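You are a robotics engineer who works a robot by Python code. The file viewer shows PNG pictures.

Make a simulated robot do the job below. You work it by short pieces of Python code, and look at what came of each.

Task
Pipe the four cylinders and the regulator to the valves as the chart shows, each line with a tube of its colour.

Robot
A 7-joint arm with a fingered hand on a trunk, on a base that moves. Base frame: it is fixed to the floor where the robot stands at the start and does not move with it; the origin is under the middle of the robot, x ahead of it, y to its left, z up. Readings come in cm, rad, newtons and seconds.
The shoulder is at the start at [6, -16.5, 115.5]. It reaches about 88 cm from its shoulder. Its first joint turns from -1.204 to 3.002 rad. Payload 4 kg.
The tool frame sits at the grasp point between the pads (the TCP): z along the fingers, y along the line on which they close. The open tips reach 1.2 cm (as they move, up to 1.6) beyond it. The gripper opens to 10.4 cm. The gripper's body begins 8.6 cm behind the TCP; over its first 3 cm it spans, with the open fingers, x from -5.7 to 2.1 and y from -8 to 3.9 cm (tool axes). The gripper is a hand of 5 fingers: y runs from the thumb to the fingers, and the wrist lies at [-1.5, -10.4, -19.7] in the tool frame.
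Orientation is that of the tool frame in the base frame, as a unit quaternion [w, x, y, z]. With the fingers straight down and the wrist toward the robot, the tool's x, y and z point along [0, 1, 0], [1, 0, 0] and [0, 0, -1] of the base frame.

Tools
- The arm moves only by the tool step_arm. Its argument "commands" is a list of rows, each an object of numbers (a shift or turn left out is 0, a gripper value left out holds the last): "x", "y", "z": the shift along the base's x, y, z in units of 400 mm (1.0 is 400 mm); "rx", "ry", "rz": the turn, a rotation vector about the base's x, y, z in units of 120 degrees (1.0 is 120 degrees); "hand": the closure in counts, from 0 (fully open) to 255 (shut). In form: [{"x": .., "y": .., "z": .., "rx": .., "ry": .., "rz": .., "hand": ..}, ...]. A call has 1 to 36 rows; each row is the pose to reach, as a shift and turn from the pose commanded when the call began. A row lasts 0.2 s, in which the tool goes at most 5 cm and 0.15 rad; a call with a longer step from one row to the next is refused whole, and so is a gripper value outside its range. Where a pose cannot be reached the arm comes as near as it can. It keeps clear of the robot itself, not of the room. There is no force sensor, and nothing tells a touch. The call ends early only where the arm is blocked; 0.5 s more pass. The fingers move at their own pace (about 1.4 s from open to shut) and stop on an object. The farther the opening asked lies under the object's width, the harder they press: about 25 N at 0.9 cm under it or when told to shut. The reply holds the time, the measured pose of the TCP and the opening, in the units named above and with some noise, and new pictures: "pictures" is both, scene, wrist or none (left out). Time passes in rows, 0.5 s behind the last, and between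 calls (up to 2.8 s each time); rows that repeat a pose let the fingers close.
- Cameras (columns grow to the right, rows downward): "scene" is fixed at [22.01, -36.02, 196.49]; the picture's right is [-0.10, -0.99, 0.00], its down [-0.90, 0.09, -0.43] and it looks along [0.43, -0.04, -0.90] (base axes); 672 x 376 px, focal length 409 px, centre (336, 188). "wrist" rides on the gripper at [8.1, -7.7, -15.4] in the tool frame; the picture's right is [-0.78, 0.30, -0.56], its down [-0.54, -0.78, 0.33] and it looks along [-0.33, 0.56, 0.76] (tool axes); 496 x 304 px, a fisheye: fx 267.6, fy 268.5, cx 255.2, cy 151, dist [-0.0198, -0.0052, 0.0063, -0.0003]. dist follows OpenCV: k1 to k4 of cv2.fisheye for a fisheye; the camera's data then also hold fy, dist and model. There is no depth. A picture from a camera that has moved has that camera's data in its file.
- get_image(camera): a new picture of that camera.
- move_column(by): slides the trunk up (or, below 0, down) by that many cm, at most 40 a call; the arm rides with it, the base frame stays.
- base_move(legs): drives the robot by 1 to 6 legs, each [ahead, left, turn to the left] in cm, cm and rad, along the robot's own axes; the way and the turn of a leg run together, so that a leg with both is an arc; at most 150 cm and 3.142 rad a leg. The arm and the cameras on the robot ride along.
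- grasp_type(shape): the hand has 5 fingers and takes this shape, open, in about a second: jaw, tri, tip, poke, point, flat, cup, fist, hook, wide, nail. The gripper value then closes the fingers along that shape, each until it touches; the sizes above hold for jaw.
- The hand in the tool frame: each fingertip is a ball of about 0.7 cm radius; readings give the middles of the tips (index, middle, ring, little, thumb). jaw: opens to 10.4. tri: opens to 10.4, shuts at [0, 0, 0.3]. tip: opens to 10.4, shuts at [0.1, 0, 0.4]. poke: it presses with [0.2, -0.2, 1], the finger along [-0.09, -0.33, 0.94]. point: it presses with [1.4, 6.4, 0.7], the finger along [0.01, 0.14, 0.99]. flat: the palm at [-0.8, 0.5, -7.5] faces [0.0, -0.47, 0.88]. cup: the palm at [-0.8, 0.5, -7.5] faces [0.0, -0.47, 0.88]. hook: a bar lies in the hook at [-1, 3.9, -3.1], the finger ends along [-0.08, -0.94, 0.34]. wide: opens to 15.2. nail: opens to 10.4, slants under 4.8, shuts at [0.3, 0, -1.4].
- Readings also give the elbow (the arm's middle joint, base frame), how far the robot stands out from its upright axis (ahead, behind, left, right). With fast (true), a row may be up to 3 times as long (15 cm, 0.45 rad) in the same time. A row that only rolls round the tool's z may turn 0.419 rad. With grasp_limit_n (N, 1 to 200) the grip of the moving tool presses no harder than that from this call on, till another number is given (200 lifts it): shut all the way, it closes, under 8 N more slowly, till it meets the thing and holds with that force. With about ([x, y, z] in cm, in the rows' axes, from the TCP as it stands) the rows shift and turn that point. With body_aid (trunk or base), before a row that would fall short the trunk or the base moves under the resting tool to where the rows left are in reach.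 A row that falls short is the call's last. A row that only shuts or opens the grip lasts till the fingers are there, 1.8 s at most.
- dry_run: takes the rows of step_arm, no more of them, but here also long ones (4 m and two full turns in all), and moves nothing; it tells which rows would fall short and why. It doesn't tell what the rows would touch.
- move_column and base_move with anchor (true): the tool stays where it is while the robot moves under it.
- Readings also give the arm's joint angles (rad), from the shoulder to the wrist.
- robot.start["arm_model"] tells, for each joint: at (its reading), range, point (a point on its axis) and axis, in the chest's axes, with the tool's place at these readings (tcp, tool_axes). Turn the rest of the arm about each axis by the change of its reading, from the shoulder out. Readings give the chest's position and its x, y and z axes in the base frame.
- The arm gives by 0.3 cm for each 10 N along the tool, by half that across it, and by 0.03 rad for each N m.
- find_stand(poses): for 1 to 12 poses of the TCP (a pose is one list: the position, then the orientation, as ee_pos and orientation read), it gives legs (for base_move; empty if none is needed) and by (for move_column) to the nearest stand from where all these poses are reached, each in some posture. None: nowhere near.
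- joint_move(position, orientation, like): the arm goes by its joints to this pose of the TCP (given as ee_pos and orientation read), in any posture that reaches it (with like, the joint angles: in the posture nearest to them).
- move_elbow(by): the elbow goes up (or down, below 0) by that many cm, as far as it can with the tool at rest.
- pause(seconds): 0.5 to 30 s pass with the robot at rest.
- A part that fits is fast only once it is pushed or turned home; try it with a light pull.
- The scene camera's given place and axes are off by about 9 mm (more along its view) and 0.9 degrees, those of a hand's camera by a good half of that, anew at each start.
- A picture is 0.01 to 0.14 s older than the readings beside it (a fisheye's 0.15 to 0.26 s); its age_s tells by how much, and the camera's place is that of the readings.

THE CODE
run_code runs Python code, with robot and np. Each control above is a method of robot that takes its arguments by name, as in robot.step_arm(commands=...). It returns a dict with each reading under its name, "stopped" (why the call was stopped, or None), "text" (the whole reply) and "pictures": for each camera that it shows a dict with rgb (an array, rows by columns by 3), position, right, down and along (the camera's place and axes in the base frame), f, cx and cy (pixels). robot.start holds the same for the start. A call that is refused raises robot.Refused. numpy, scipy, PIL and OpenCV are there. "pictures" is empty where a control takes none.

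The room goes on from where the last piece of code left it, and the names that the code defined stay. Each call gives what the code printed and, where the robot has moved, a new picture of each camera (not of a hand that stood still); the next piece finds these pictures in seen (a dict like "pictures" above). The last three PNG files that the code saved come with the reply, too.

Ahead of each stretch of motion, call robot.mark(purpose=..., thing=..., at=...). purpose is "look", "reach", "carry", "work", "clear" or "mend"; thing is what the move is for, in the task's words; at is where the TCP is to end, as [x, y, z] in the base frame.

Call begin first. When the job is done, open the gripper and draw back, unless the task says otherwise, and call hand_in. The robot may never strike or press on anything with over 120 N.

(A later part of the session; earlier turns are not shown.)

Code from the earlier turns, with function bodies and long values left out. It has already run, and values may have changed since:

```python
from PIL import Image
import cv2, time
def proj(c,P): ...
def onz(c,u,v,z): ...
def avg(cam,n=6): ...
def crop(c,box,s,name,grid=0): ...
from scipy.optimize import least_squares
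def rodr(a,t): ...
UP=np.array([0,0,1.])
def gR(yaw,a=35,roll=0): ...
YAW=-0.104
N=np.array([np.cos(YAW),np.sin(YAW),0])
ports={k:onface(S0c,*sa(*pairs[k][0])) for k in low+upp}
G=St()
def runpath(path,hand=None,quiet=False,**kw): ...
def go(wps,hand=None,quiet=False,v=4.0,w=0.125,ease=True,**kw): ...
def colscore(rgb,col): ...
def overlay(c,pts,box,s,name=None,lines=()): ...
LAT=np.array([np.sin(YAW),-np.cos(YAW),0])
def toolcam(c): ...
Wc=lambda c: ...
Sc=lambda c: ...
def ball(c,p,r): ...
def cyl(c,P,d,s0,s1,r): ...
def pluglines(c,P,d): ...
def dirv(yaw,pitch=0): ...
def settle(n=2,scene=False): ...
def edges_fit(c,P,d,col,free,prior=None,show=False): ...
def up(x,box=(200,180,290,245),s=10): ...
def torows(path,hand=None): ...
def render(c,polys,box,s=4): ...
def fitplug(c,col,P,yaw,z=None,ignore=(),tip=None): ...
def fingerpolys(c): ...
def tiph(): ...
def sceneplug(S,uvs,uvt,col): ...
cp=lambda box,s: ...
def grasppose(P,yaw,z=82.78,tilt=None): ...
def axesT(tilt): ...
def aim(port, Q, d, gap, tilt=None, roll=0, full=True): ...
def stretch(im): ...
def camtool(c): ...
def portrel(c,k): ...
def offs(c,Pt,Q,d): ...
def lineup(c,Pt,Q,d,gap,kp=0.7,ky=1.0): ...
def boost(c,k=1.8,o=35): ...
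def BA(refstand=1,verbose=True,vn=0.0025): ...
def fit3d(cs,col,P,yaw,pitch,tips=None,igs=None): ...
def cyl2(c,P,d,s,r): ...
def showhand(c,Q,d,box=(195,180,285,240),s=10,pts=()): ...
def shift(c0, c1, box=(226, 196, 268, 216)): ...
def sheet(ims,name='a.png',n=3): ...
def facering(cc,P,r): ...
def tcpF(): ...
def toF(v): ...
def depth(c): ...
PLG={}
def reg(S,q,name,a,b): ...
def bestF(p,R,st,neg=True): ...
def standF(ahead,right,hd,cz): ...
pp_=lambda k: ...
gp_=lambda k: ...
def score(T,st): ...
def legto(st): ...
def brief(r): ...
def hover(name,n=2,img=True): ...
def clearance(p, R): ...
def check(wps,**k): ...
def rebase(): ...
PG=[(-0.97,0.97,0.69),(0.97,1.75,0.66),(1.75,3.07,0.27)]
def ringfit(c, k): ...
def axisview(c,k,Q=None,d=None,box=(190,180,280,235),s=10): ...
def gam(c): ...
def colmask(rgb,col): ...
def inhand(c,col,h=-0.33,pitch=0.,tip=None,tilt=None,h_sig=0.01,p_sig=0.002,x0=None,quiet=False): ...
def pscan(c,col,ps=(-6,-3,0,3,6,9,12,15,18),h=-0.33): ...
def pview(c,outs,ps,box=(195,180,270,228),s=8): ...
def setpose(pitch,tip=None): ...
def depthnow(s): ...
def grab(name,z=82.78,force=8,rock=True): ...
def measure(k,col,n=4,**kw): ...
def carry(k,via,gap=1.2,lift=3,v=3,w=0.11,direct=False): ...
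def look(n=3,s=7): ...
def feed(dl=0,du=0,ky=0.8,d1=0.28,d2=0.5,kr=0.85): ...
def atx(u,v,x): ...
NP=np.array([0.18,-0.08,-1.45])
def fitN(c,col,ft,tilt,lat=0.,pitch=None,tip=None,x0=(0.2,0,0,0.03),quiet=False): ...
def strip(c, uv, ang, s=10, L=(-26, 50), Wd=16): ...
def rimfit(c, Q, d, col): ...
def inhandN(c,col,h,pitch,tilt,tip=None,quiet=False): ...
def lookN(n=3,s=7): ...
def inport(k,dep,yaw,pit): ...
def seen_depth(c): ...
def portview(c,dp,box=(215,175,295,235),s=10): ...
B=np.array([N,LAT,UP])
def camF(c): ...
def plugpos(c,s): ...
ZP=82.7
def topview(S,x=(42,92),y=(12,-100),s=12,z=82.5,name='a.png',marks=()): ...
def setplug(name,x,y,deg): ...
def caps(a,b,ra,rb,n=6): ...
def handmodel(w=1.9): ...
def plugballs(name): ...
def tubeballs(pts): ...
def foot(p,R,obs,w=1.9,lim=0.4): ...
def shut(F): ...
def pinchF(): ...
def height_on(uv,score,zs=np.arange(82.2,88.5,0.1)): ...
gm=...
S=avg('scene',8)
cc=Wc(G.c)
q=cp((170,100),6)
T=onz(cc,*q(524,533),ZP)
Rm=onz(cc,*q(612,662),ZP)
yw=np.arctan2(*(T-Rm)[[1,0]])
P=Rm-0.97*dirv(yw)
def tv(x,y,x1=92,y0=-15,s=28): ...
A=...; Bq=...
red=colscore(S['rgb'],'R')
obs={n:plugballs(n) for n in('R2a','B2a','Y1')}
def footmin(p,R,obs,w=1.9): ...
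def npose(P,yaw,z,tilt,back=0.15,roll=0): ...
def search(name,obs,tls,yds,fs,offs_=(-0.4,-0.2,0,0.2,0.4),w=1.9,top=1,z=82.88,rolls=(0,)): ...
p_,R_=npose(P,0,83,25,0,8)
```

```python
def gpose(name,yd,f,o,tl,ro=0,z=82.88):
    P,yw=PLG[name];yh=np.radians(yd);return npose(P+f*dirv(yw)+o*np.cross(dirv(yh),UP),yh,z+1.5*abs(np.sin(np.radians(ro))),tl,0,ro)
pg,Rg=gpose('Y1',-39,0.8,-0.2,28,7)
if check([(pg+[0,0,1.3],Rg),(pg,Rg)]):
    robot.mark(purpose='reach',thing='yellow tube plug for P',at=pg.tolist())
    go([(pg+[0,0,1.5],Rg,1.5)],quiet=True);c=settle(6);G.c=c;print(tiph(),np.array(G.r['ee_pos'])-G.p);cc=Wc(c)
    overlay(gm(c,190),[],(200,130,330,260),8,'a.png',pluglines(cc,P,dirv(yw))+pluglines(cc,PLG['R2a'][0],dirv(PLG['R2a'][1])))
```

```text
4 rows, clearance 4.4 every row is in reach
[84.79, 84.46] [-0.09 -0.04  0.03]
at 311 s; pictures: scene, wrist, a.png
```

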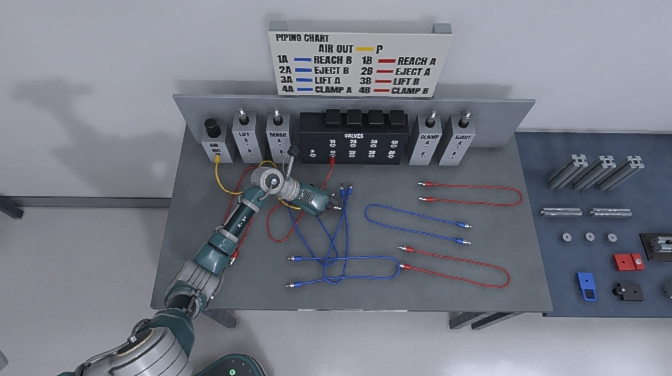

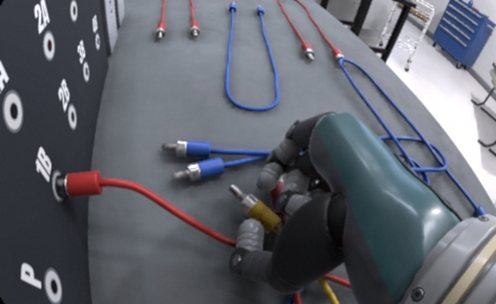

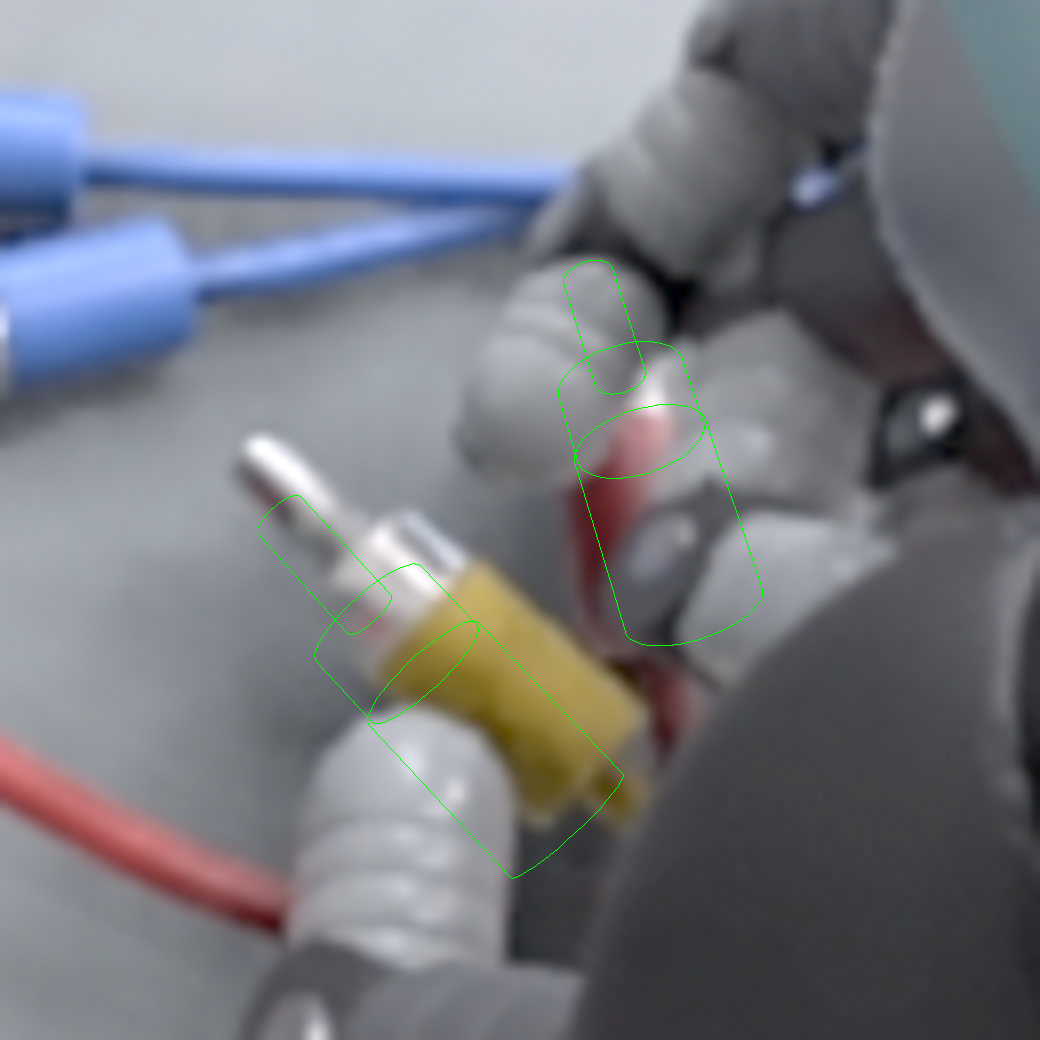

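```python
q=cp((200,130),8);tc=Wc(toolcam(G.c));ig=[cv2.convexHull(np.r_[ball(tc,np.array(G.r['fingertips'][4]),.9),ball(tc,np.array([.15,-4.15,-2.8]),1.1)].astype(np.float32))[:,0]]
PLG['Y1']=fitplug(cc,'Y',P+[-.3,-.4,0],yw,ZP,ignore=ig,tip=q(247,445));P,yw=PLG['Y1'];print(P,np.degrees(yw))
PLG['R2a']=(PLG['R2a'][0]+[0.15,0,0],PLG['R2a'][1]+0.06)
obs={n:plugballs(n) for n in('R2a','B2a','Y1')};obs['tubes']=tubeballs([[72.35,-44.58,82.6],[69.89,-44.64,82.4],[67.3,-44.79,82.3]])
search('Y1',obs,(24,28),(-22,-30,-38,-46,-54),(0.8,1.2,1.6),offs_=(-0.5,-0.35,-0.2,0),top=2,rolls=(7,10))
overlay(gm(G.c,190),[],(200,130,330,260),8,'a.png',pluglines(cc,P,dirv(yw))+pluglines(cc,PLG['R2a'][0],dirv(PLG['R2a'][1])))
```

```text
[ 71.48 -39.49  82.7 ] -65.45119419778771
tilt 24 roll 7 f 0.8 [((0.13, 'thumb', 'Y1'), -30, -0.2, 4.8), ((0.08, 'index', 'R2a'), -38, -0.35, 3.6)]
tilt 24 roll 7 f 1.2 [((0.23, 'mid', 'Y1'), -38, -0.2, 3.5), ((0.19, 'mid', 'Y1'), -38, -0.35, 3.4)]
tilt 24 roll 7 f 1.6 [((0.24, 'mid', 'Y1'), -38, -0.2, 3.3), ((0.22, 'mid', 'Y1'), -46, 0, 2.5)]
tilt 24 roll 10 f 0.8 [((0.2, 'index', 'R2a'), -38, -0.2, 3.3), ((0.17, 'index', 'Y1'), -38, -0.35, 3.2)]
tilt 24 roll 10 f 1.2 [((0.27, 'thumb', 'Y1'), -38, -0.2, 3.1), ((0.25, 'mid', 'Y1'), -38, -0.35, 3.0)]
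tilt 24 roll 10 f 1.6 [((0.28, 'mid', 'Y1'), -38, -0.2, 2.9), ((0.25, 'mid', 'Y1'), -38, -0.35, 2.8)]
tilt 28 roll 7 f 0.8 [((0.13, 'thumb', 'Y1'), -30, -0.2, 5.8), ((0.05, 'index', 'R2a'), -38, -0.35, 4.6)]
tilt 28 roll 7 f 1.2 [((0.13, 'index', 'Y1'), -30, -0.35, 5.6), ((0.13, 'thumb', 'Y1'), -30, -0.2, 5.6)]
tilt 28 roll 7 f 1.6 [((0.13, 'mid', 'Y1'), -38, -0.2, 4.3), ((0.11, 'thumb', 'Y1'), -38, 0, 4.4)]
tilt 28 roll 10 f 0.8 [((0.19, 'index', 'R2a'), -38, -0.2, 4.3), ((0.17, 'index', 'Y1'), -38, -0.35, 4.2)]
tilt 28 roll 10 f 1.2 [((0.17, 'mid', 'Y1'), -38, -0.2, 4.1), ((0.15, 'index', 'Y1'), -30, -0.35, 5.2)]
tilt 28 roll 10 f 1.6 [((0.17, 'mid', 'Y1'), -38, -0.2, 3.9), ((0.16, 'index', 'Y1'), -30, -0.35, 5.0)]
at 311 s; pictures: a.png
```

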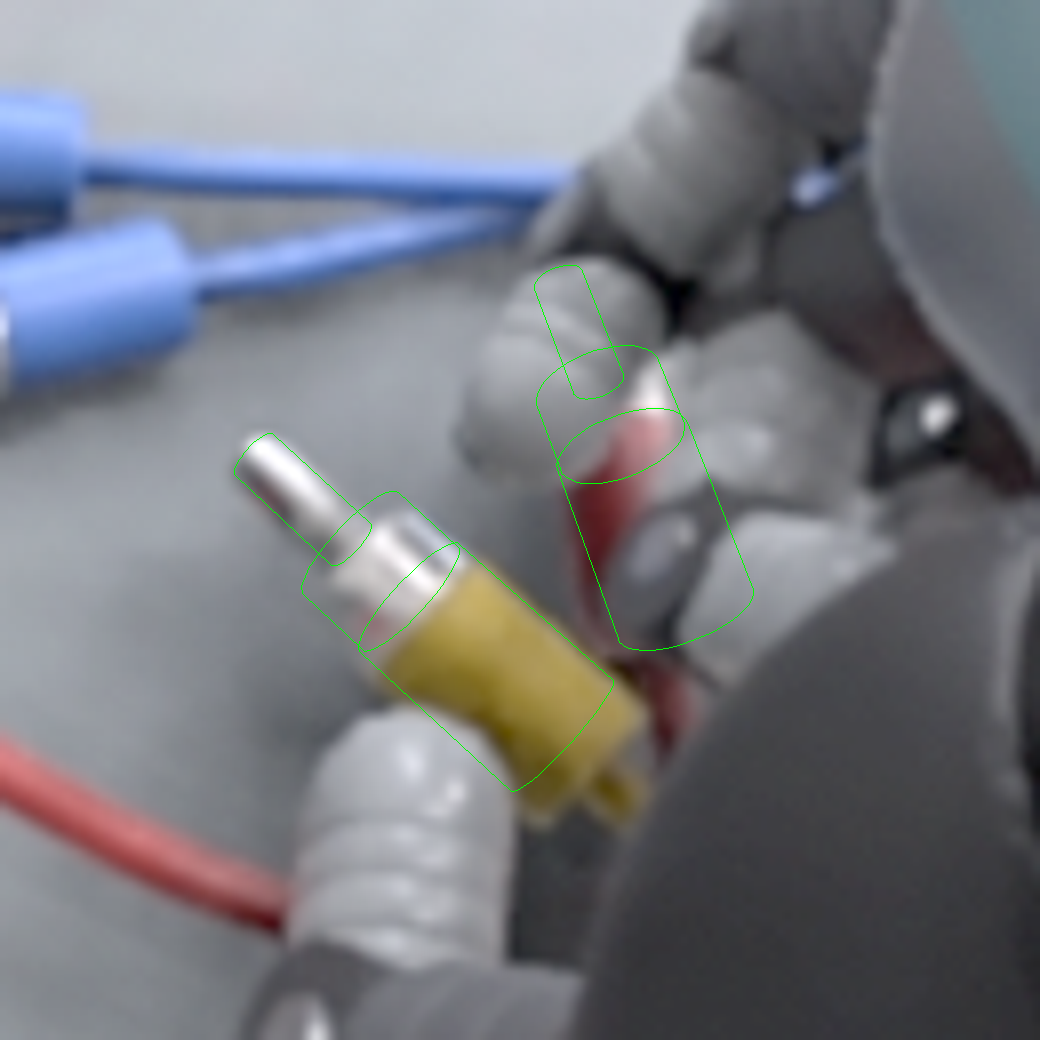

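```python
c=avg('wrist',12);c['tp']=G.c['tp'];c['tR']=G.c['tR'];G.c=c;cc=Wc(c)
def d3(yw,pt):return np.cos(pt)*dirv(yw)+np.sin(pt)*UP
def fitz(c,col,P,yw,z,pt,ig,tip,box):
    cc=Wc(c);box=np.array(box);sc=colmask(c['rgb'][box[1]:box[3],box[0]:box[2]],col);bg=np.median(sc);sc=np.clip((sc-bg)/(0.8*(np.percentile(sc,95)-bg)),0,1)
    wgt=1-np.clip(2*render(cc,ig,box),0,1);P0=onz(cc,*proj(cc,P),z)
    def res(x):
        Q=np.array([x[0],x[1],z]);d=d3(x[2],pt);m=render(cc,[cyl(cc,Q,d,*PG[0]),cyl(cc,Q,d,-1.6,-0.9,0.22)],box)
        return np.r_[((m-sc)*wgt).ravel(),1.5*(proj(cc,Q+3.07*d)-tip)]
    x0=np.r_[P0[:2],yw];o=least_squares(lambda u:res(x0+u-1),np.ones(3),diff_step=0.015,max_nfev=30);x=x0+o.x-1;return np.r_[x[:2],z],x[2],o.cost
ig2=ig+[np.array([[274,180],[300,180],[300,240],[283,228],[281,216],[272,205]],float)]
best=None
for z in(82.7,83.3,83.9,84.5,85.1):
    row=[]
    for pt in(-10,0,10,20):
        Q,y_,cs=fitz(c,'Y',P+[-.1,.3,0],yw,z,np.radians(pt),ig2,q(247,445),(236,190,290,240));row.append(round(cs,1))
        if best is None or cs<best[0]:best=(cs,Q,y_,pt)
    print(z,row)
print(best);overlay(gm(c,190),[],(215,165,305,250),11,'a.png',pluglines(cc,best[1],d3(best[2],np.radians(best[3]))))
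```

```text
82.7 [np.float64(76.1), np.float64(36.0), np.float64(18.7), np.float64(15.1)]
83.3 [np.float64(60.0), np.float64(24.0), np.float64(8.9), np.float64(7.8)]
83.9 [np.float64(48.5), np.float64(18.4), np.float64(6.0), np.float64(8.3)]
84.5 [np.float64(43.3), np.float64(20.6), np.float64(11.6), np.float64(17.9)]
85.1 [np.float64(46.6), np.float64(30.7), np.float64(26.3), np.float64(34.8)]
(np.float64(6.02267802038009), array([ 71.82, -38.73,  83.9 ]), np.float64(-1.0654198287535501), 10)
at 311 s; pictures: a.png
```

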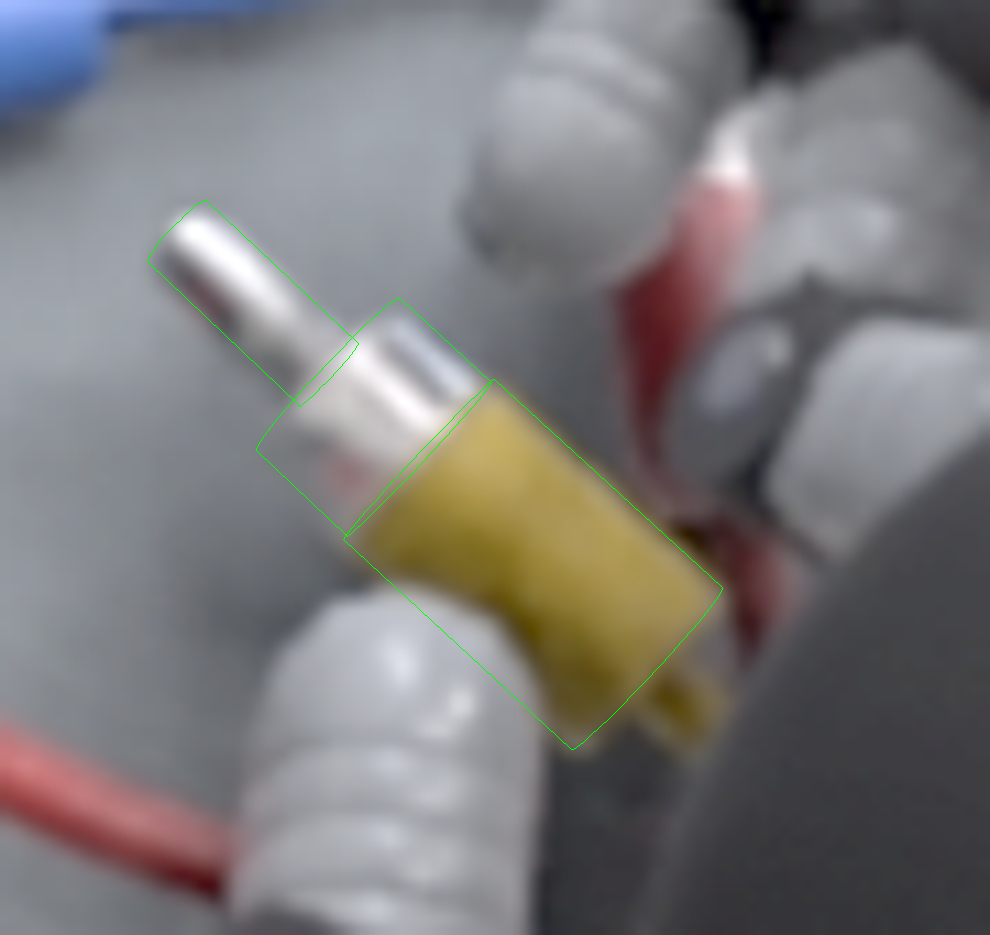

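```python
PIT={}
def plugballs(name):
    P,yw=PLG[name];d=d3(yw,PIT.get(name,0));return caps(P-.6*d,P+1.3*d,.72,.7,8)+caps(P+1.8*d,P+2.85*d,.27,.27,5)+caps(P-1.1*d,P-3.5*d-[0,0,.2],.23,.23,8)
Q,y_,cs=fitz(c,'Y',P+[-.1,.3,0],yw,83.7,np.radians(12),ig2,q(247,445),(236,190,290,240));PLG['Y1']=(Q,y_);PIT['Y1']=np.radians(12);print(Q,np.degrees(y_),cs)
obs={n:plugballs(n) for n in('R2a','B2a','Y1')}
search('Y1',obs,(30,34,38),(-40,-48,-56),(-0.2,0.2),offs_=(-0.2,0,0.2),top=2,rolls=(0,5),z=83.9)
```

```text
[ 71.75 -38.83  83.7 ] -60.09956323496156 4.9289388951941415
tilt 30 roll 0 f -0.2 [((0.16, 'index', 'R2a'), -40, -0.2, 6.2), ((0.11, 'index', 'R2a'), -40, 0, 6.3)]
tilt 30 roll 0 f 0.2 [((0.22, 'index', 'R2a'), -40, 0, 6.1), ((0.21, 'index', 'Y1'), -40, -0.2, 6.0)]
tilt 30 roll 5 f -0.2 [((0.32, 'index', 'Y1'), -48, -0.2, 4.4), ((0.28, 'index', 'R2a'), -48, 0, 4.6)]
tilt 30 roll 5 f 0.2 [((0.35, 'index', 'Y1'), -56, -0.2, 3.3), ((0.31, 'index', 'Y1'), -48, -0.2, 4.2)]
tilt 34 roll 0 f -0.2 [((0.14, 'index', 'R2a'), -40, -0.2, 7.2), ((0.1, 'index', 'R2a'), -40, 0, 7.3)]
tilt 34 roll 0 f 0.2 [((0.21, 'index', 'Y1'), -40, -0.2, 6.9), ((0.2, 'index', 'R2a'), -40, 0, 7.0)]
tilt 34 roll 5 f -0.2 [((0.32, 'index', 'Y1'), -48, -0.2, 5.3), ((0.29, 'index', 'R2a'), -48, 0, 5.4)]
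tilt 34 roll 5 f 0.2 [((0.35, 'index', 'Y1'), -56, -0.2, 4.0), ((0.31, 'index', 'Y1'), -48, -0.2, 5.0)]
tilt 38 roll 0 f -0.2 [((0.12, 'index', 'R2a'), -40, -0.2, 8.1), ((0.08, 'index', 'R2a'), -40, 0, 8.2)]
tilt 38 roll 0 f 0.2 [((0.21, 'index', 'Y1'), -40, -0.2, 7.8), ((0.18, 'index', 'R2a'), -40, 0, 8.0)]
tilt 38 roll 5 f -0.2 [((0.3, 'index', 'Y1'), -48, -0.2, 6.1), ((0.29, 'index', 'R2a'), -48, 0, 6.2)]
tilt 38 roll 5 f 0.2 [((0.3, 'index', 'Y1'), -48, -0.2, 5.9), ((0.29, 'mid', 'Y1'), -56, -0.2, 4.8)]
at 311 s; pictures: none, as the robot has not moved
```

```python
pg,Rg=gpose('Y1',-50,0.05,-0.1,37,4,z=83.75)
robot.mark(purpose='reach',thing='yellow tube plug for P',at=pg.tolist())
go([(pg,Rg,0.6)],w=0.06,quiet=True);print(tiph(),np.array(G.r['ee_pos'])-G.p)
c1=settle(2);a=np.array(crop(gm(c1,190),(200,140,320,260),7,None))
if np.linalg.norm(np.array(G.r['ee_pos'])-G.p)<0.35:
    shut(8);c=settle(6);G.c=c;print(G.r['finger_gap'],tiph(),G.r['fingertips']);sheet([a,np.array(crop(gm(c,190),(200,140,320,260),7,None))],n=2)
else:sheet([a])
```

```text
[84.01, 83.87] [-0.02  0.15  0.05]
0.69 [83.85, 83.92] [[0.28, 0.97, -1.24], [-0.89, -0.31, -5.62], [-2.53, -0.61, -6.36], [-3.6, -0.65, -6.9], [0.35, -1.44, -1.5]]
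at 316 s; pictures: scene, wrist, a.png
```

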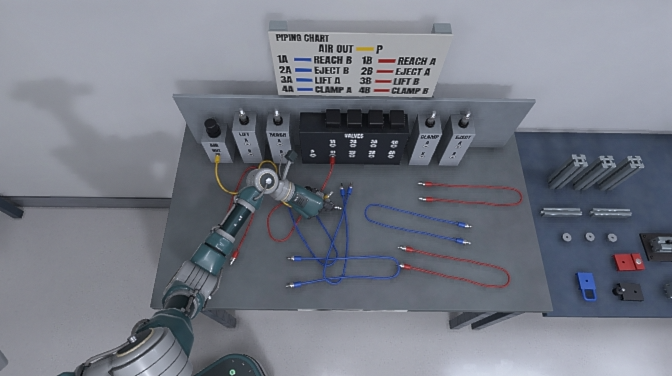

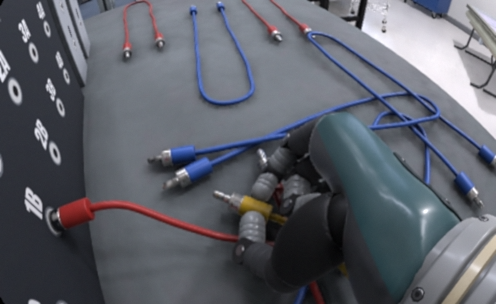

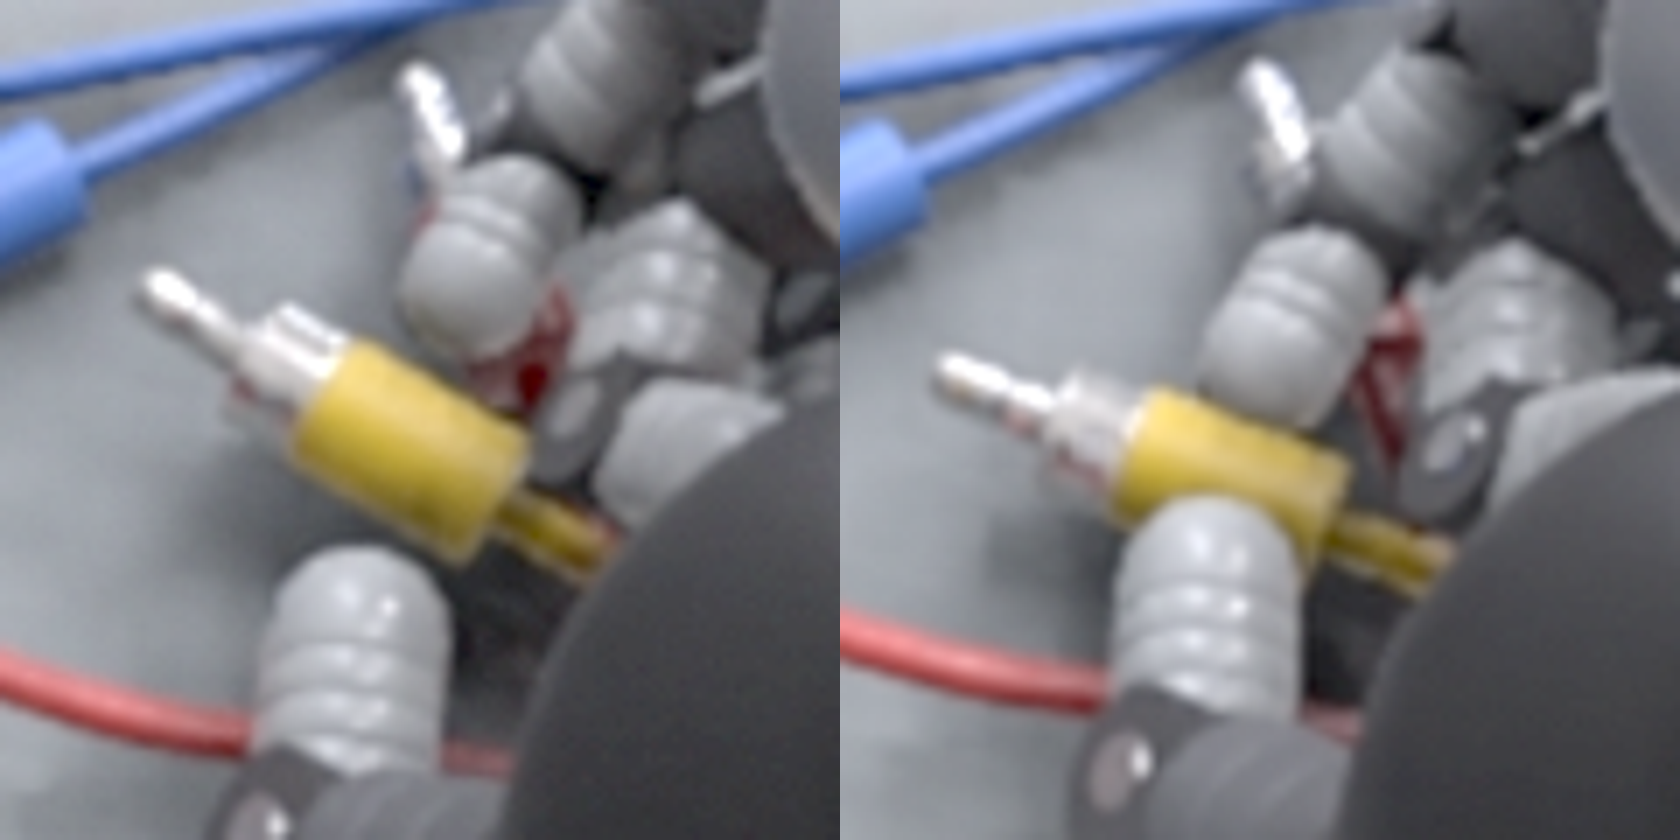

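```python
G.h=0.82;G.k='P';G.col='Y';BX=(234,194,274,214)
G.Q,G.d=inhandN(G.c,'Y',G.h,np.radians(7),33);print(rimfit(G.c,G.Q,G.d,'R'))
def aimN(k,Q,d,gap,tilt=29,yaw=0):
    R=gR(YAW+np.radians(yaw),tilt);return ports[k]-gap*N-R@(Q+3.07*d),R
pp,Rp=aimN('P',G.Q,G.d,0.9,28)
wp=[(G.p+[0.3,0,3.5],G.R,1.5),npose(np.array([75.5,-36.8]),np.radians(-22),88.6,31,0)+(2.5,),(pp-1.5*N+0.3*UP,Rp,2.5),(pp,Rp,1.2)]
if check(wp+[(pp+2.3*N,Rp)],w=0.1):
    robot.mark(purpose='carry',thing='yellow tube plug to port P',at=pp.tolist())
    Sref=avg('scene',16);cP=G.c;go(wp,w=0.1)
    c=settle(8);G.c=c;print(shift(cP,c,BX),G.r['finger_gap'],G.r['fingertips'])
    G.Q,G.d=inhandN(c,'Y',G.h,np.radians(7),33);G.Pt,uv=portrel(c,'P');offs(c,G.Pt,G.Q,G.d)
    Image.fromarray(showhand(gm(c,200),G.Q,G.d,(178,170,278,235),8,[uv])).save('a.png')
    S=avg('scene',16);sc_=Sc(S);Tw=c['tp']+c['tR']@(G.Q+3.07*G.d);u=proj(sc_,ports['P']).round().astype(int)
    overlay(gam(S),[proj(sc_,ports['P']),proj(sc_,Tw)],(u[0]-15,u[1]-10,u[0]+15,u[1]+15),30,'b.png')
```

```text
in hand: fwd of pinch 0.21 right -0.21 yaw 3.9 h 0.82 cost 14.8
(array([-6.71,  1.98]), np.float64(0.44))
14 rows, clearance 0.6 every row is in reach
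t 319.1 pos [81.17, -35.87, 86.82] gap 0.64 stopped None q [0.578, 0.187, 1.058, 1.433, -0.778, -1.145, 1.197] elbow [46.23, -5.51, 96.46] chestz 123.54
  err [-0.05  0.02  0.17] 0.007
[2.58 1.45 5.55] 0.64 [[0.29, 0.93, -1.25], [-0.9, -0.3, -5.87], [-2.56, -0.51, -6.63], [-3.66, -0.51, -7.09], [0.18, -1.36, -1.38]]
in hand: fwd of pinch 0.05 right -0.31 yaw 4.9 h 0.82 cost 11.6
port P score 15 px off [-1.31 -1.01]
tip->port: ahead,right,up [ 1.12  0.05 -0.13]  axis yaw(right),pitch deg [5.02 1.92]
at 320 s; pictures: scene, wrist, a.png, b.png
```

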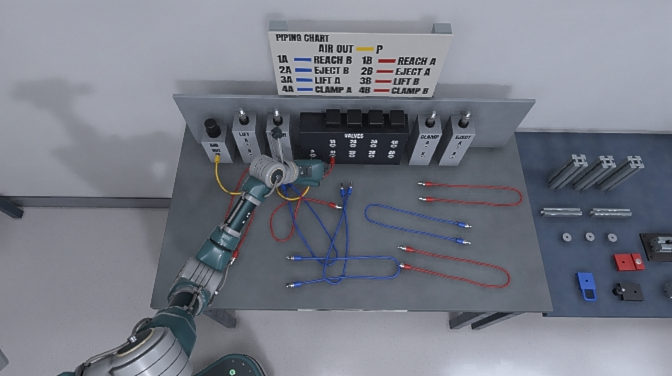

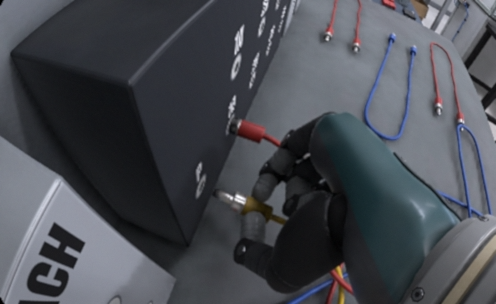

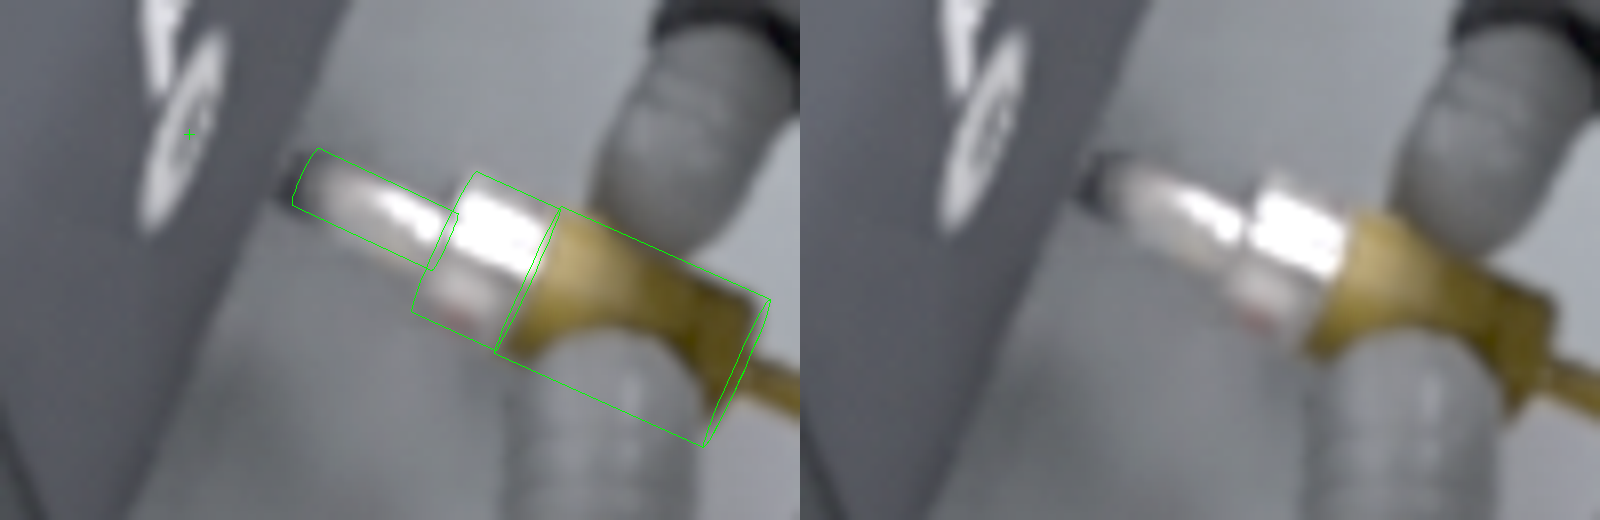

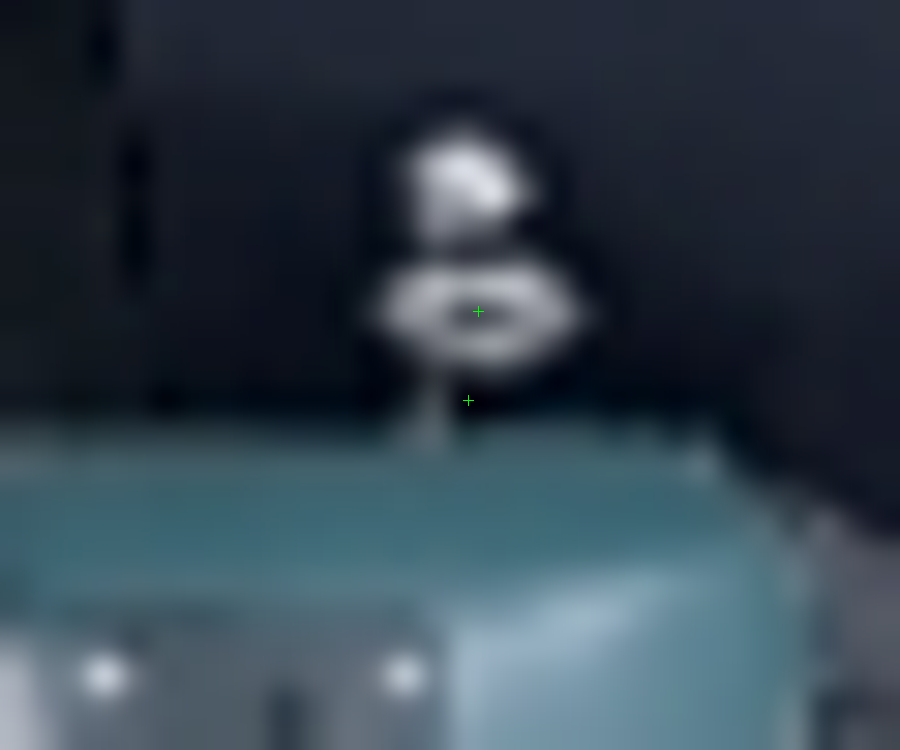

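```python
tp_=cp((178,170),8)(288,172);g=S['rgb'].astype(float).mean(2);print(np.round(g[u[1]-2:u[1]+6,u[0]-5:u[0]+5]).astype(int),u[0]-5,u[1]-2,proj(sc_,ports['P']))
def tipworld(c,Q,d):return ports[G.k]+camtool(c)@(Q+3.07*d-G.Pt)
for p in(7,10,13,16,19,22):
    Q,d=inhandN(c,'Y',G.h,np.radians(p),33,tip=tp_);offs(c,G.Pt,Q,d);print(p,'scene px',proj(sc_,tipworld(c,Q,d)))
```

```text
[[ 26  26  23  30  53  44  46  48  28  23]
 [ 25  24  32  81 126 114 131 130  71  27]
 [ 25  24  43  96 100  59  66  98  99  44]
 [ 25  24  23  44  74  93 109  85  49  25]
 [ 24  24  21  25  43  35  42  32  21  22]
 [ 22  22  20  31  53  19  19  22  25  25]
 [ 38  37  37  55  67  43  51  52  52  50]
 [ 61  61  62  62  63  62  63  63  64  64]] 307 153 [312.44 154.88]
in hand: fwd of pinch 0.15 right -0.3 yaw 4.4 h 0.82 cost 21.5
tip->port: ahead,right,up [ 1.01  0.07 -0.12]  axis yaw(right),pitch deg [4.49 1.91]
7 scene px [312.09 157.57]
in hand: fwd of pinch 0.15 right -0.31 yaw 3.4 h 0.82 cost 17.2
tip->port: ahead,right,up [ 1.02  0.13 -0.28]  axis yaw(right),pitch deg [3.47 4.9 ]
10 scene px [311.88 157.34]
in hand: fwd of pinch 0.14 right -0.31 yaw 2.2 h 0.82 cost 19.3
tip->port: ahead,right,up [ 1.05  0.19 -0.44]  axis yaw(right),pitch deg [2.25 7.87]
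13 scene px [311.64 157.14]
in hand: fwd of pinch 0.13 right -0.31 yaw 1.0 h 0.82 cost 22.3
tip->port: ahead,right,up [ 1.08  0.26 -0.6 ]  axis yaw(right),pitch deg [ 1.02 10.82]
16 scene px [311.39 156.96]
in hand: fwd of pinch 0.14 right -0.31 yaw -0.3 h 0.82 cost 25.8
tip->port: ahead,right,up [ 1.1   0.33 -0.75]  axis yaw(right),pitch deg [-0.2  13.74]
19 scene px [311.15 156.78]
in hand: fwd of pinch 0.16 right -0.31 yaw -1.6 h 0.82 cost 29.9
tip->port: ahead,right,up [ 1.13  0.39 -0.9 ]  axis yaw(right),pitch deg [-1.43 16.63]
22 scene px [310.92 156.6 ]
at 320 s; pictures: none, as the robot has not moved
```

```python
G.pit=18
G.Q,G.d=inhandN(c,'Y',G.h,np.radians(G.pit),33,tip=tp_);G.c0=c
p1,R1=lineup(c,G.Pt,G.Q,G.d,0.15,kp=0.15,ky=0.9)
robot.mark(purpose='work',thing='yellow tube plug into port P',at=(p1+1.6*N).tolist())
go([(p1-0.3*N,R1,0.6),(p1,R1,0.3)],w=0.04,quiet=True)
lookN(8);c=G.c;G.Q,G.d=inhandN(c,'Y',G.h,np.radians(G.pit),33);print(B@(camtool(c)@(G.Q+3.07*G.d)+c['tp']-ports['P']))
def scenestem(k,n=20,pts=()):
    S=avg('scene',n);sc_=Sc(S);u0=proj(sc_,ports[k]);u=u0.round().astype(int);g=S['rgb'].astype(float).mean(2)
    print('cols from',u[0]-5,'rows from',u[1]-2,'port at',u0);print(np.round(g[u[1]-2:u[1]+5,u[0]-5:u[0]+6]).astype(int))
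    return np.array(overlay(gam(S),[u0]+[proj(sc_,p) for p in pts],(u[0]-10,u[1]-8,u[0]+10,u[1]+10),30,None))
a=scenestem('P');b=np.array(overlay(gm(c,200),[],(195,170,255,215),12,None,pluglines(Wc(toolcam(c)),G.Q,G.d)))
Image.fromarray(np.hstack([a,b])).save('a.png')
```

```text
in hand: fwd of pinch 0.14 right -0.31 yaw 0.2 h 0.82 cost 24.6
tip->port: ahead,right,up [ 1.09  0.31 -0.7 ]  axis yaw(right),pitch deg [ 0.22 12.77]
gap 0.63 err [-0.04 -0.03  0.07] shift [-0.48 -0.4   0.52] tcpF [-2.76  0.29 -1.51] depth -0.05
in hand: fwd of pinch 0.1 right -0.29 yaw 2.8 h 0.82 cost 16.6
[-0.19  0.14 -0.03]
cols from 307 rows from 153 port at [312.44 154.88]
[[ 24  23  21  27  48  41  39  41  23  21  22]
 [ 24  22  29  74 115 105 113 113  61  23  21]
 [ 22  20  38  88  93  50  50  88  84  35  18]
 [ 24  23  24  42  63  52  40  63  43  25  25]
 [ 51  51  55  55  57  58  58  60  60  63  66]
 [ 59  59  60  59  59  60  61  61  63  64  64]
 [ 62  62  62  63  63  64  64  64  65  65  65]]
at 330 s; pictures: scene, wrist, a.png
```

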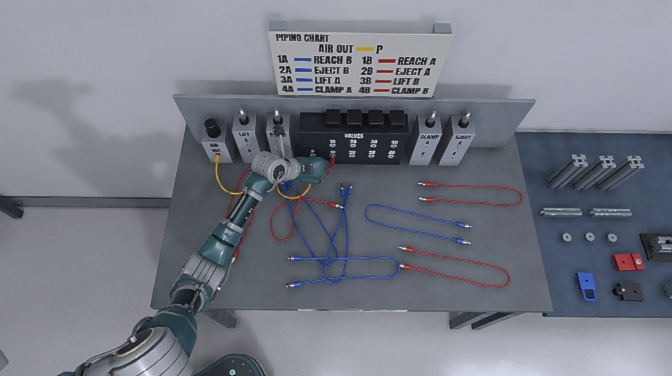

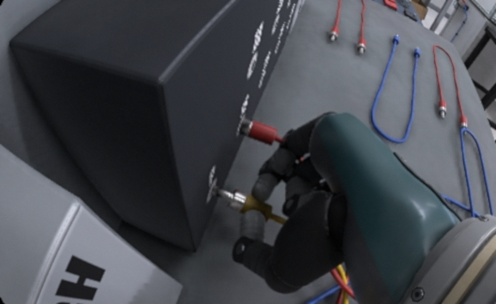

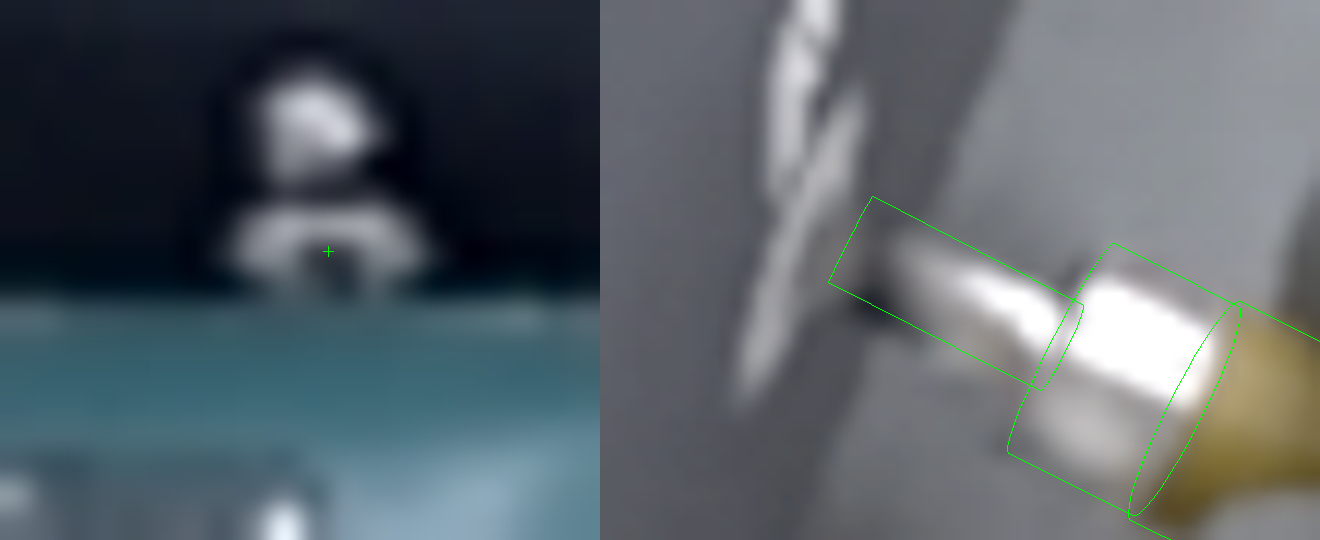

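```python
G.c0=G.c;ims=[]
go([(G.p+0.45*N+0.1*UP-0.05*LAT,G.R)],v=0.25,quiet=True,ease=False);lookN();ims.append(portview(G.c,0.3,(200,165,295,240),8)[0])
if abs(G.s[0])<2.2:
    go([(G.p+0.3*N+0.62*UP,G.R)],v=0.25,quiet=True,ease=False);lookN();ims.append(portview(G.c,0.6,(200,165,295,240),8)[0])
sheet(ims,n=2)
```

```text
gap 0.61 err [-0.13 -0.04  0.11] shift [ 0.03 -0.62 -1.04] tcpF [-2.39  0.23 -1.37] depth 0.24
gap 0.62 err [-0.22 -0.08  0.1 ] shift [ 0.44 -0.62 -3.49] tcpF [-2.18  0.19 -0.76] depth 0.42
at 338 s; pictures: scene, wrist, a.png
```

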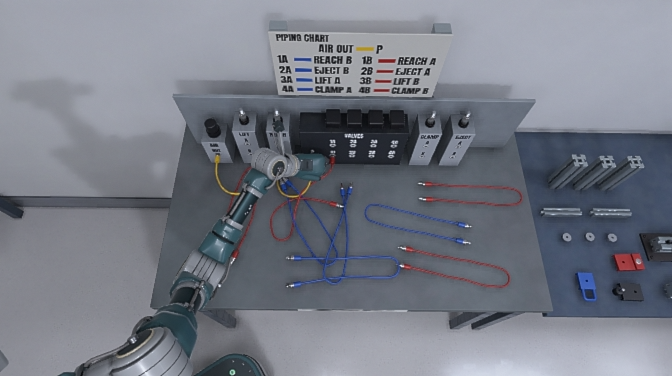

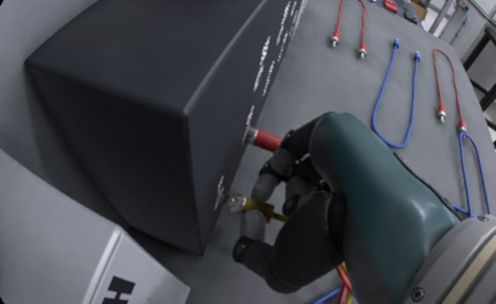

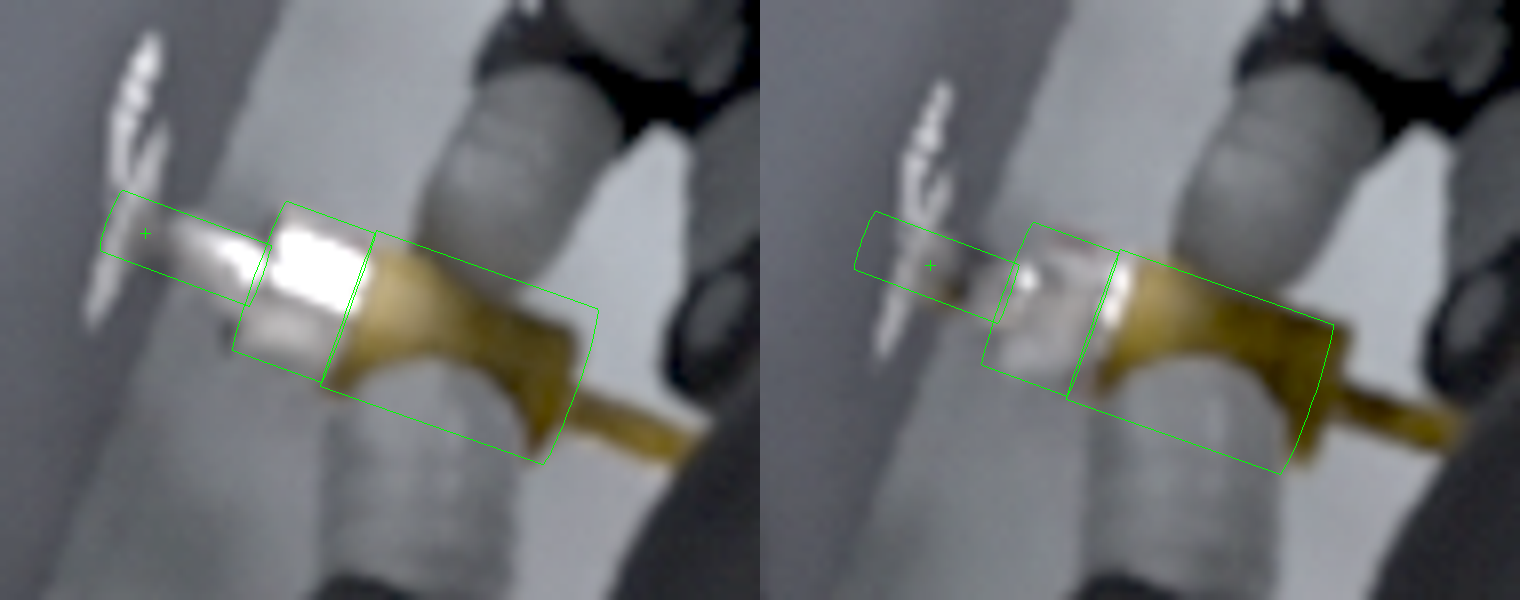

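```python
shut(25);G.c0=settle(2);print(G.r['finger_gap'],G.r['fingertips'],shift(G.c,G.c0,BX));ims=[];d0=depthnow(np.zeros(3));a0=plugpos(G.c0,np.zeros(3))
for st in(0.6,0.5,0.45,0.3):
    go([(G.p+st*N,G.R)],v=0.3,quiet=True,ease=False);lookN(3);ims.append(portview(G.c,1.44,(200,165,295,240),8)[0]);a=plugpos(G.c,G.s)-a0;print('advance',round(a,2))
    if G.e[0]<-0.78 or abs(G.s[0])>9 or abs(G.s[2])>6 or a>0.95:break
sheet(ims,n=2)
```

```text
0.4 [[0.47, 0.87, -1.33], [-0.9, -0.27, -5.94], [-2.48, -0.44, -6.55], [-3.69, -0.47, -7.09], [0.36, -1.33, -1.36]] [-0.08  0.23  0.89]
gap 0.39 err [-0.24  0.02  0.23] shift [ 0.59  0.22 -1.57] tcpF [-1.6   0.29 -0.63] depth 0.99
advance 0.44
gap 0.3 err [-0.56 -0.07  0.22] shift [ 2.62  0.59 -1.64] tcpF [-1.42  0.2  -0.64] depth 1.03
advance 0.53
gap 0.3 err [-0.68  0.08  0.18] shift [6.42 1.44 4.52] tcpF [-1.09  0.35 -0.68] depth 1.09
advance 0.65
gap 0.39 err [-0.82  0.07 -0.01] shift [ 9.44  2.46 12.52] tcpF [-0.93  0.34 -0.87] depth 1.03
advance 0.69
at 344 s; pictures: scene, wrist, a.png
```

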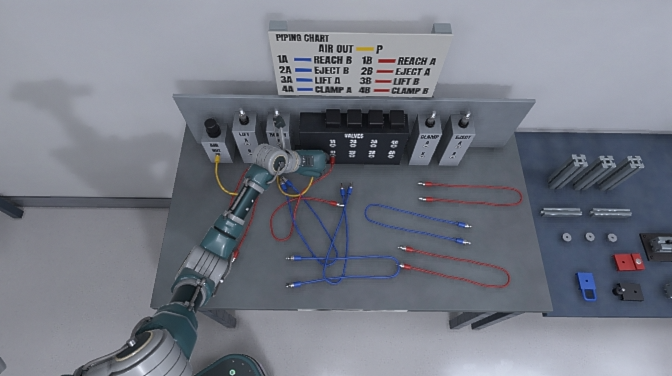

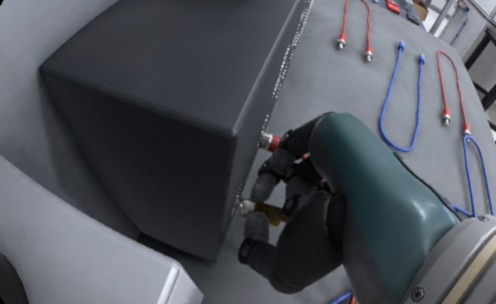

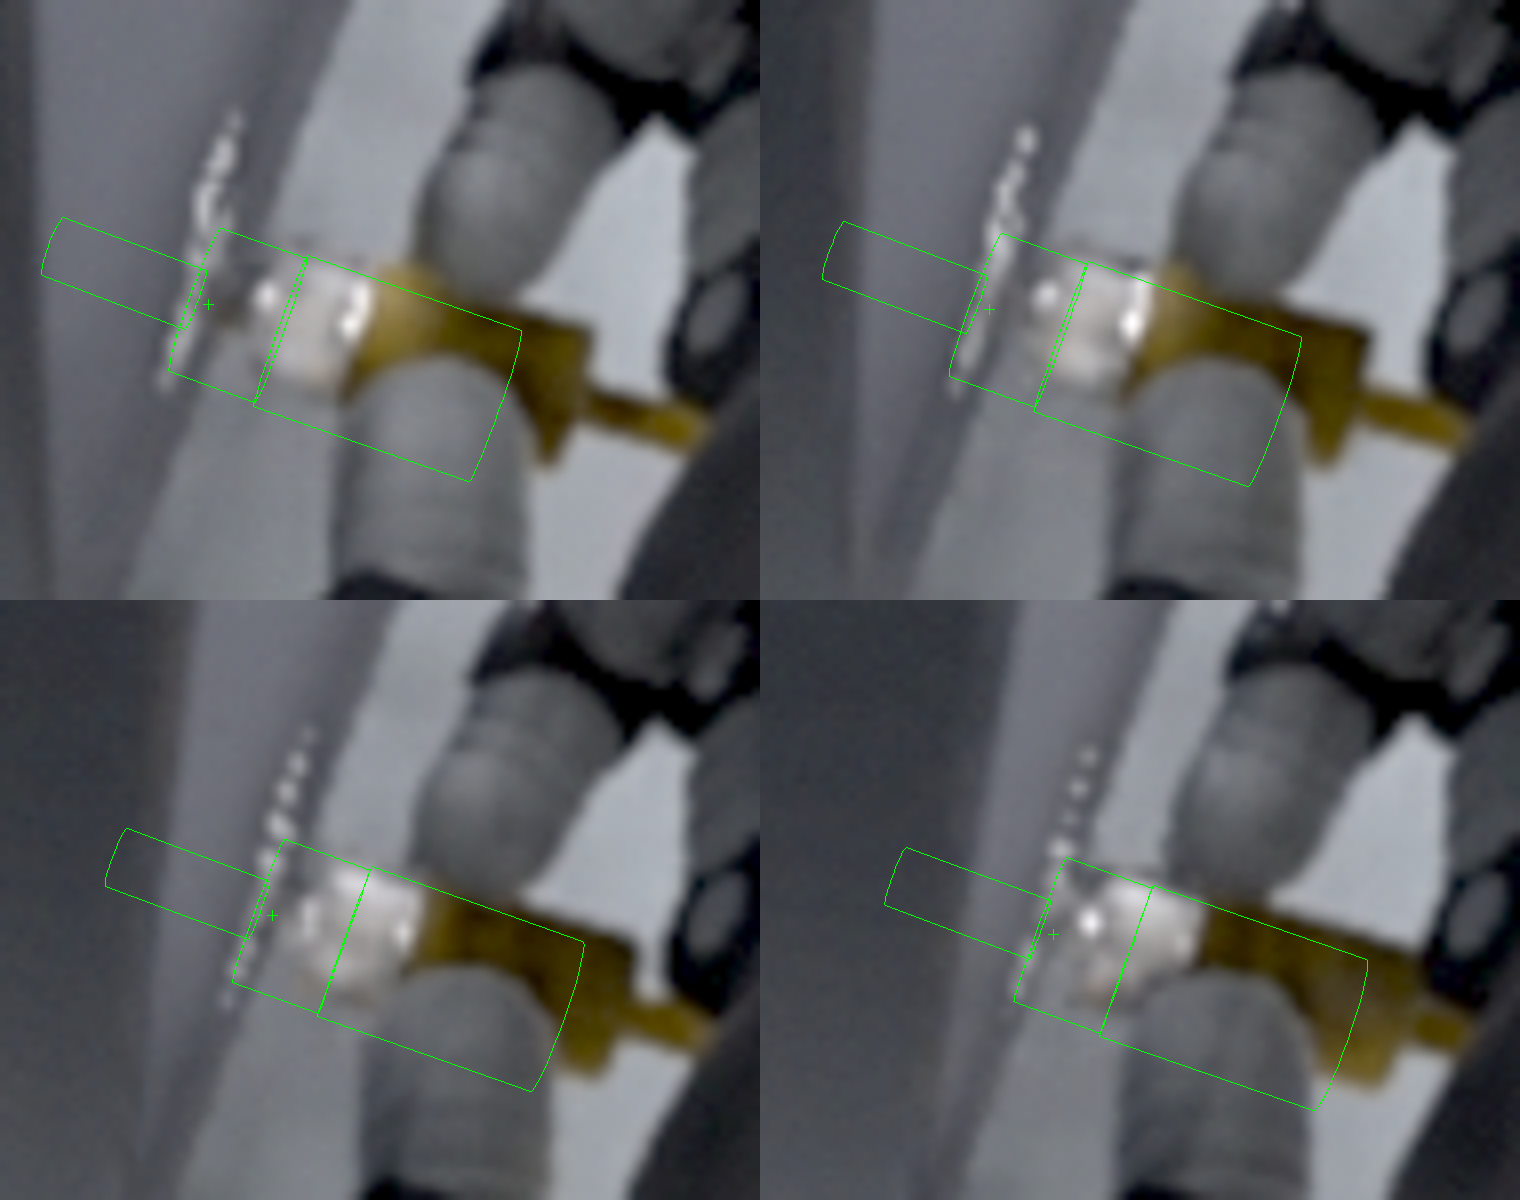

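```python
def regrip(dep,tilt=29,du=0.05,dl=-0.02,yaw=0):
    k=G.k;e=np.array(G.r['ee_pos']);pu=e-0.12*N
    R1=gR(YAW+np.radians(yaw),tilt);pr=toF([dep-3.07-0.3,dl,du])-R1@np.array([0.25,-0.15,-1.4])
    robot.mark(purpose='reach',thing=f'tube plug in port {k}, anew by its sleeve',at=pr.tolist())
    runpath([(G.p+(pu-G.p)*0.6,G.R),(pu,G.R),(pu,G.R)],hand=[255,255,200],quiet=True)
    go([(pr,R1)],v=0.8,w=0.05,quiet=True)
def home(steps=(0.55,0.4,0.3,0.25,0.2),dep0=None,box=(200,165,295,240)):
    k=G.k;robot.mark(purpose='work',thing=f'press tube plug home in port {k}',at=toF([-1.3,0.15,-1.3]).tolist())
    shut(25);G.c0=settle(3);G.c=G.c0;ims=[portview(G.c0,1.44,box,8)[0]];a0=plugpos(G.c0,np.zeros(3));last=0;G.stop=False
    for st in steps:
        go([(G.p+st*N,G.R)],v=0.3,quiet=True,ease=False);lookN(3);ims.append(portview(G.c,1.44,box,8)[0]);a=plugpos(G.c,G.s)-a0;print('advance',round(a,2))
        if G.e[0]<-0.78 or abs(G.s[0])>9 or abs(G.s[2])>6:break
    return ims
regrip(1.0);lookN(3);ims=[portview(G.c,1.0,(200,165,295,240),8)[0]]
ims+=home((0.7,0.35,0.25));sheet(ims[:2]+ims[-2:],n=2)
```

```text
gap 2.35 err [-0.05 -0.03  0.02] shift [ -4.67  -3.6  -10.63] tcpF [-1.96  0.1  -1.28] depth 0.96
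gap 0.74 err [-0.47 -0.02  0.03] shift [3.61 0.13 0.57] tcpF [-1.68  0.11 -1.27] depth 0.66
advance 0.22
gap 0.73 err [-0.29  0.04 -0.01] shift [3.97 0.21 1.09] tcpF [-1.15  0.17 -1.31] depth 1.16
advance 0.57
gap 0.77 err [-0.53  0.04 -0.02] shift [4.23 0.09 1.45] tcpF [-1.14  0.17 -1.32] depth 1.15
advance 0.57
at 354 s; pictures: scene, wrist, a.png
```

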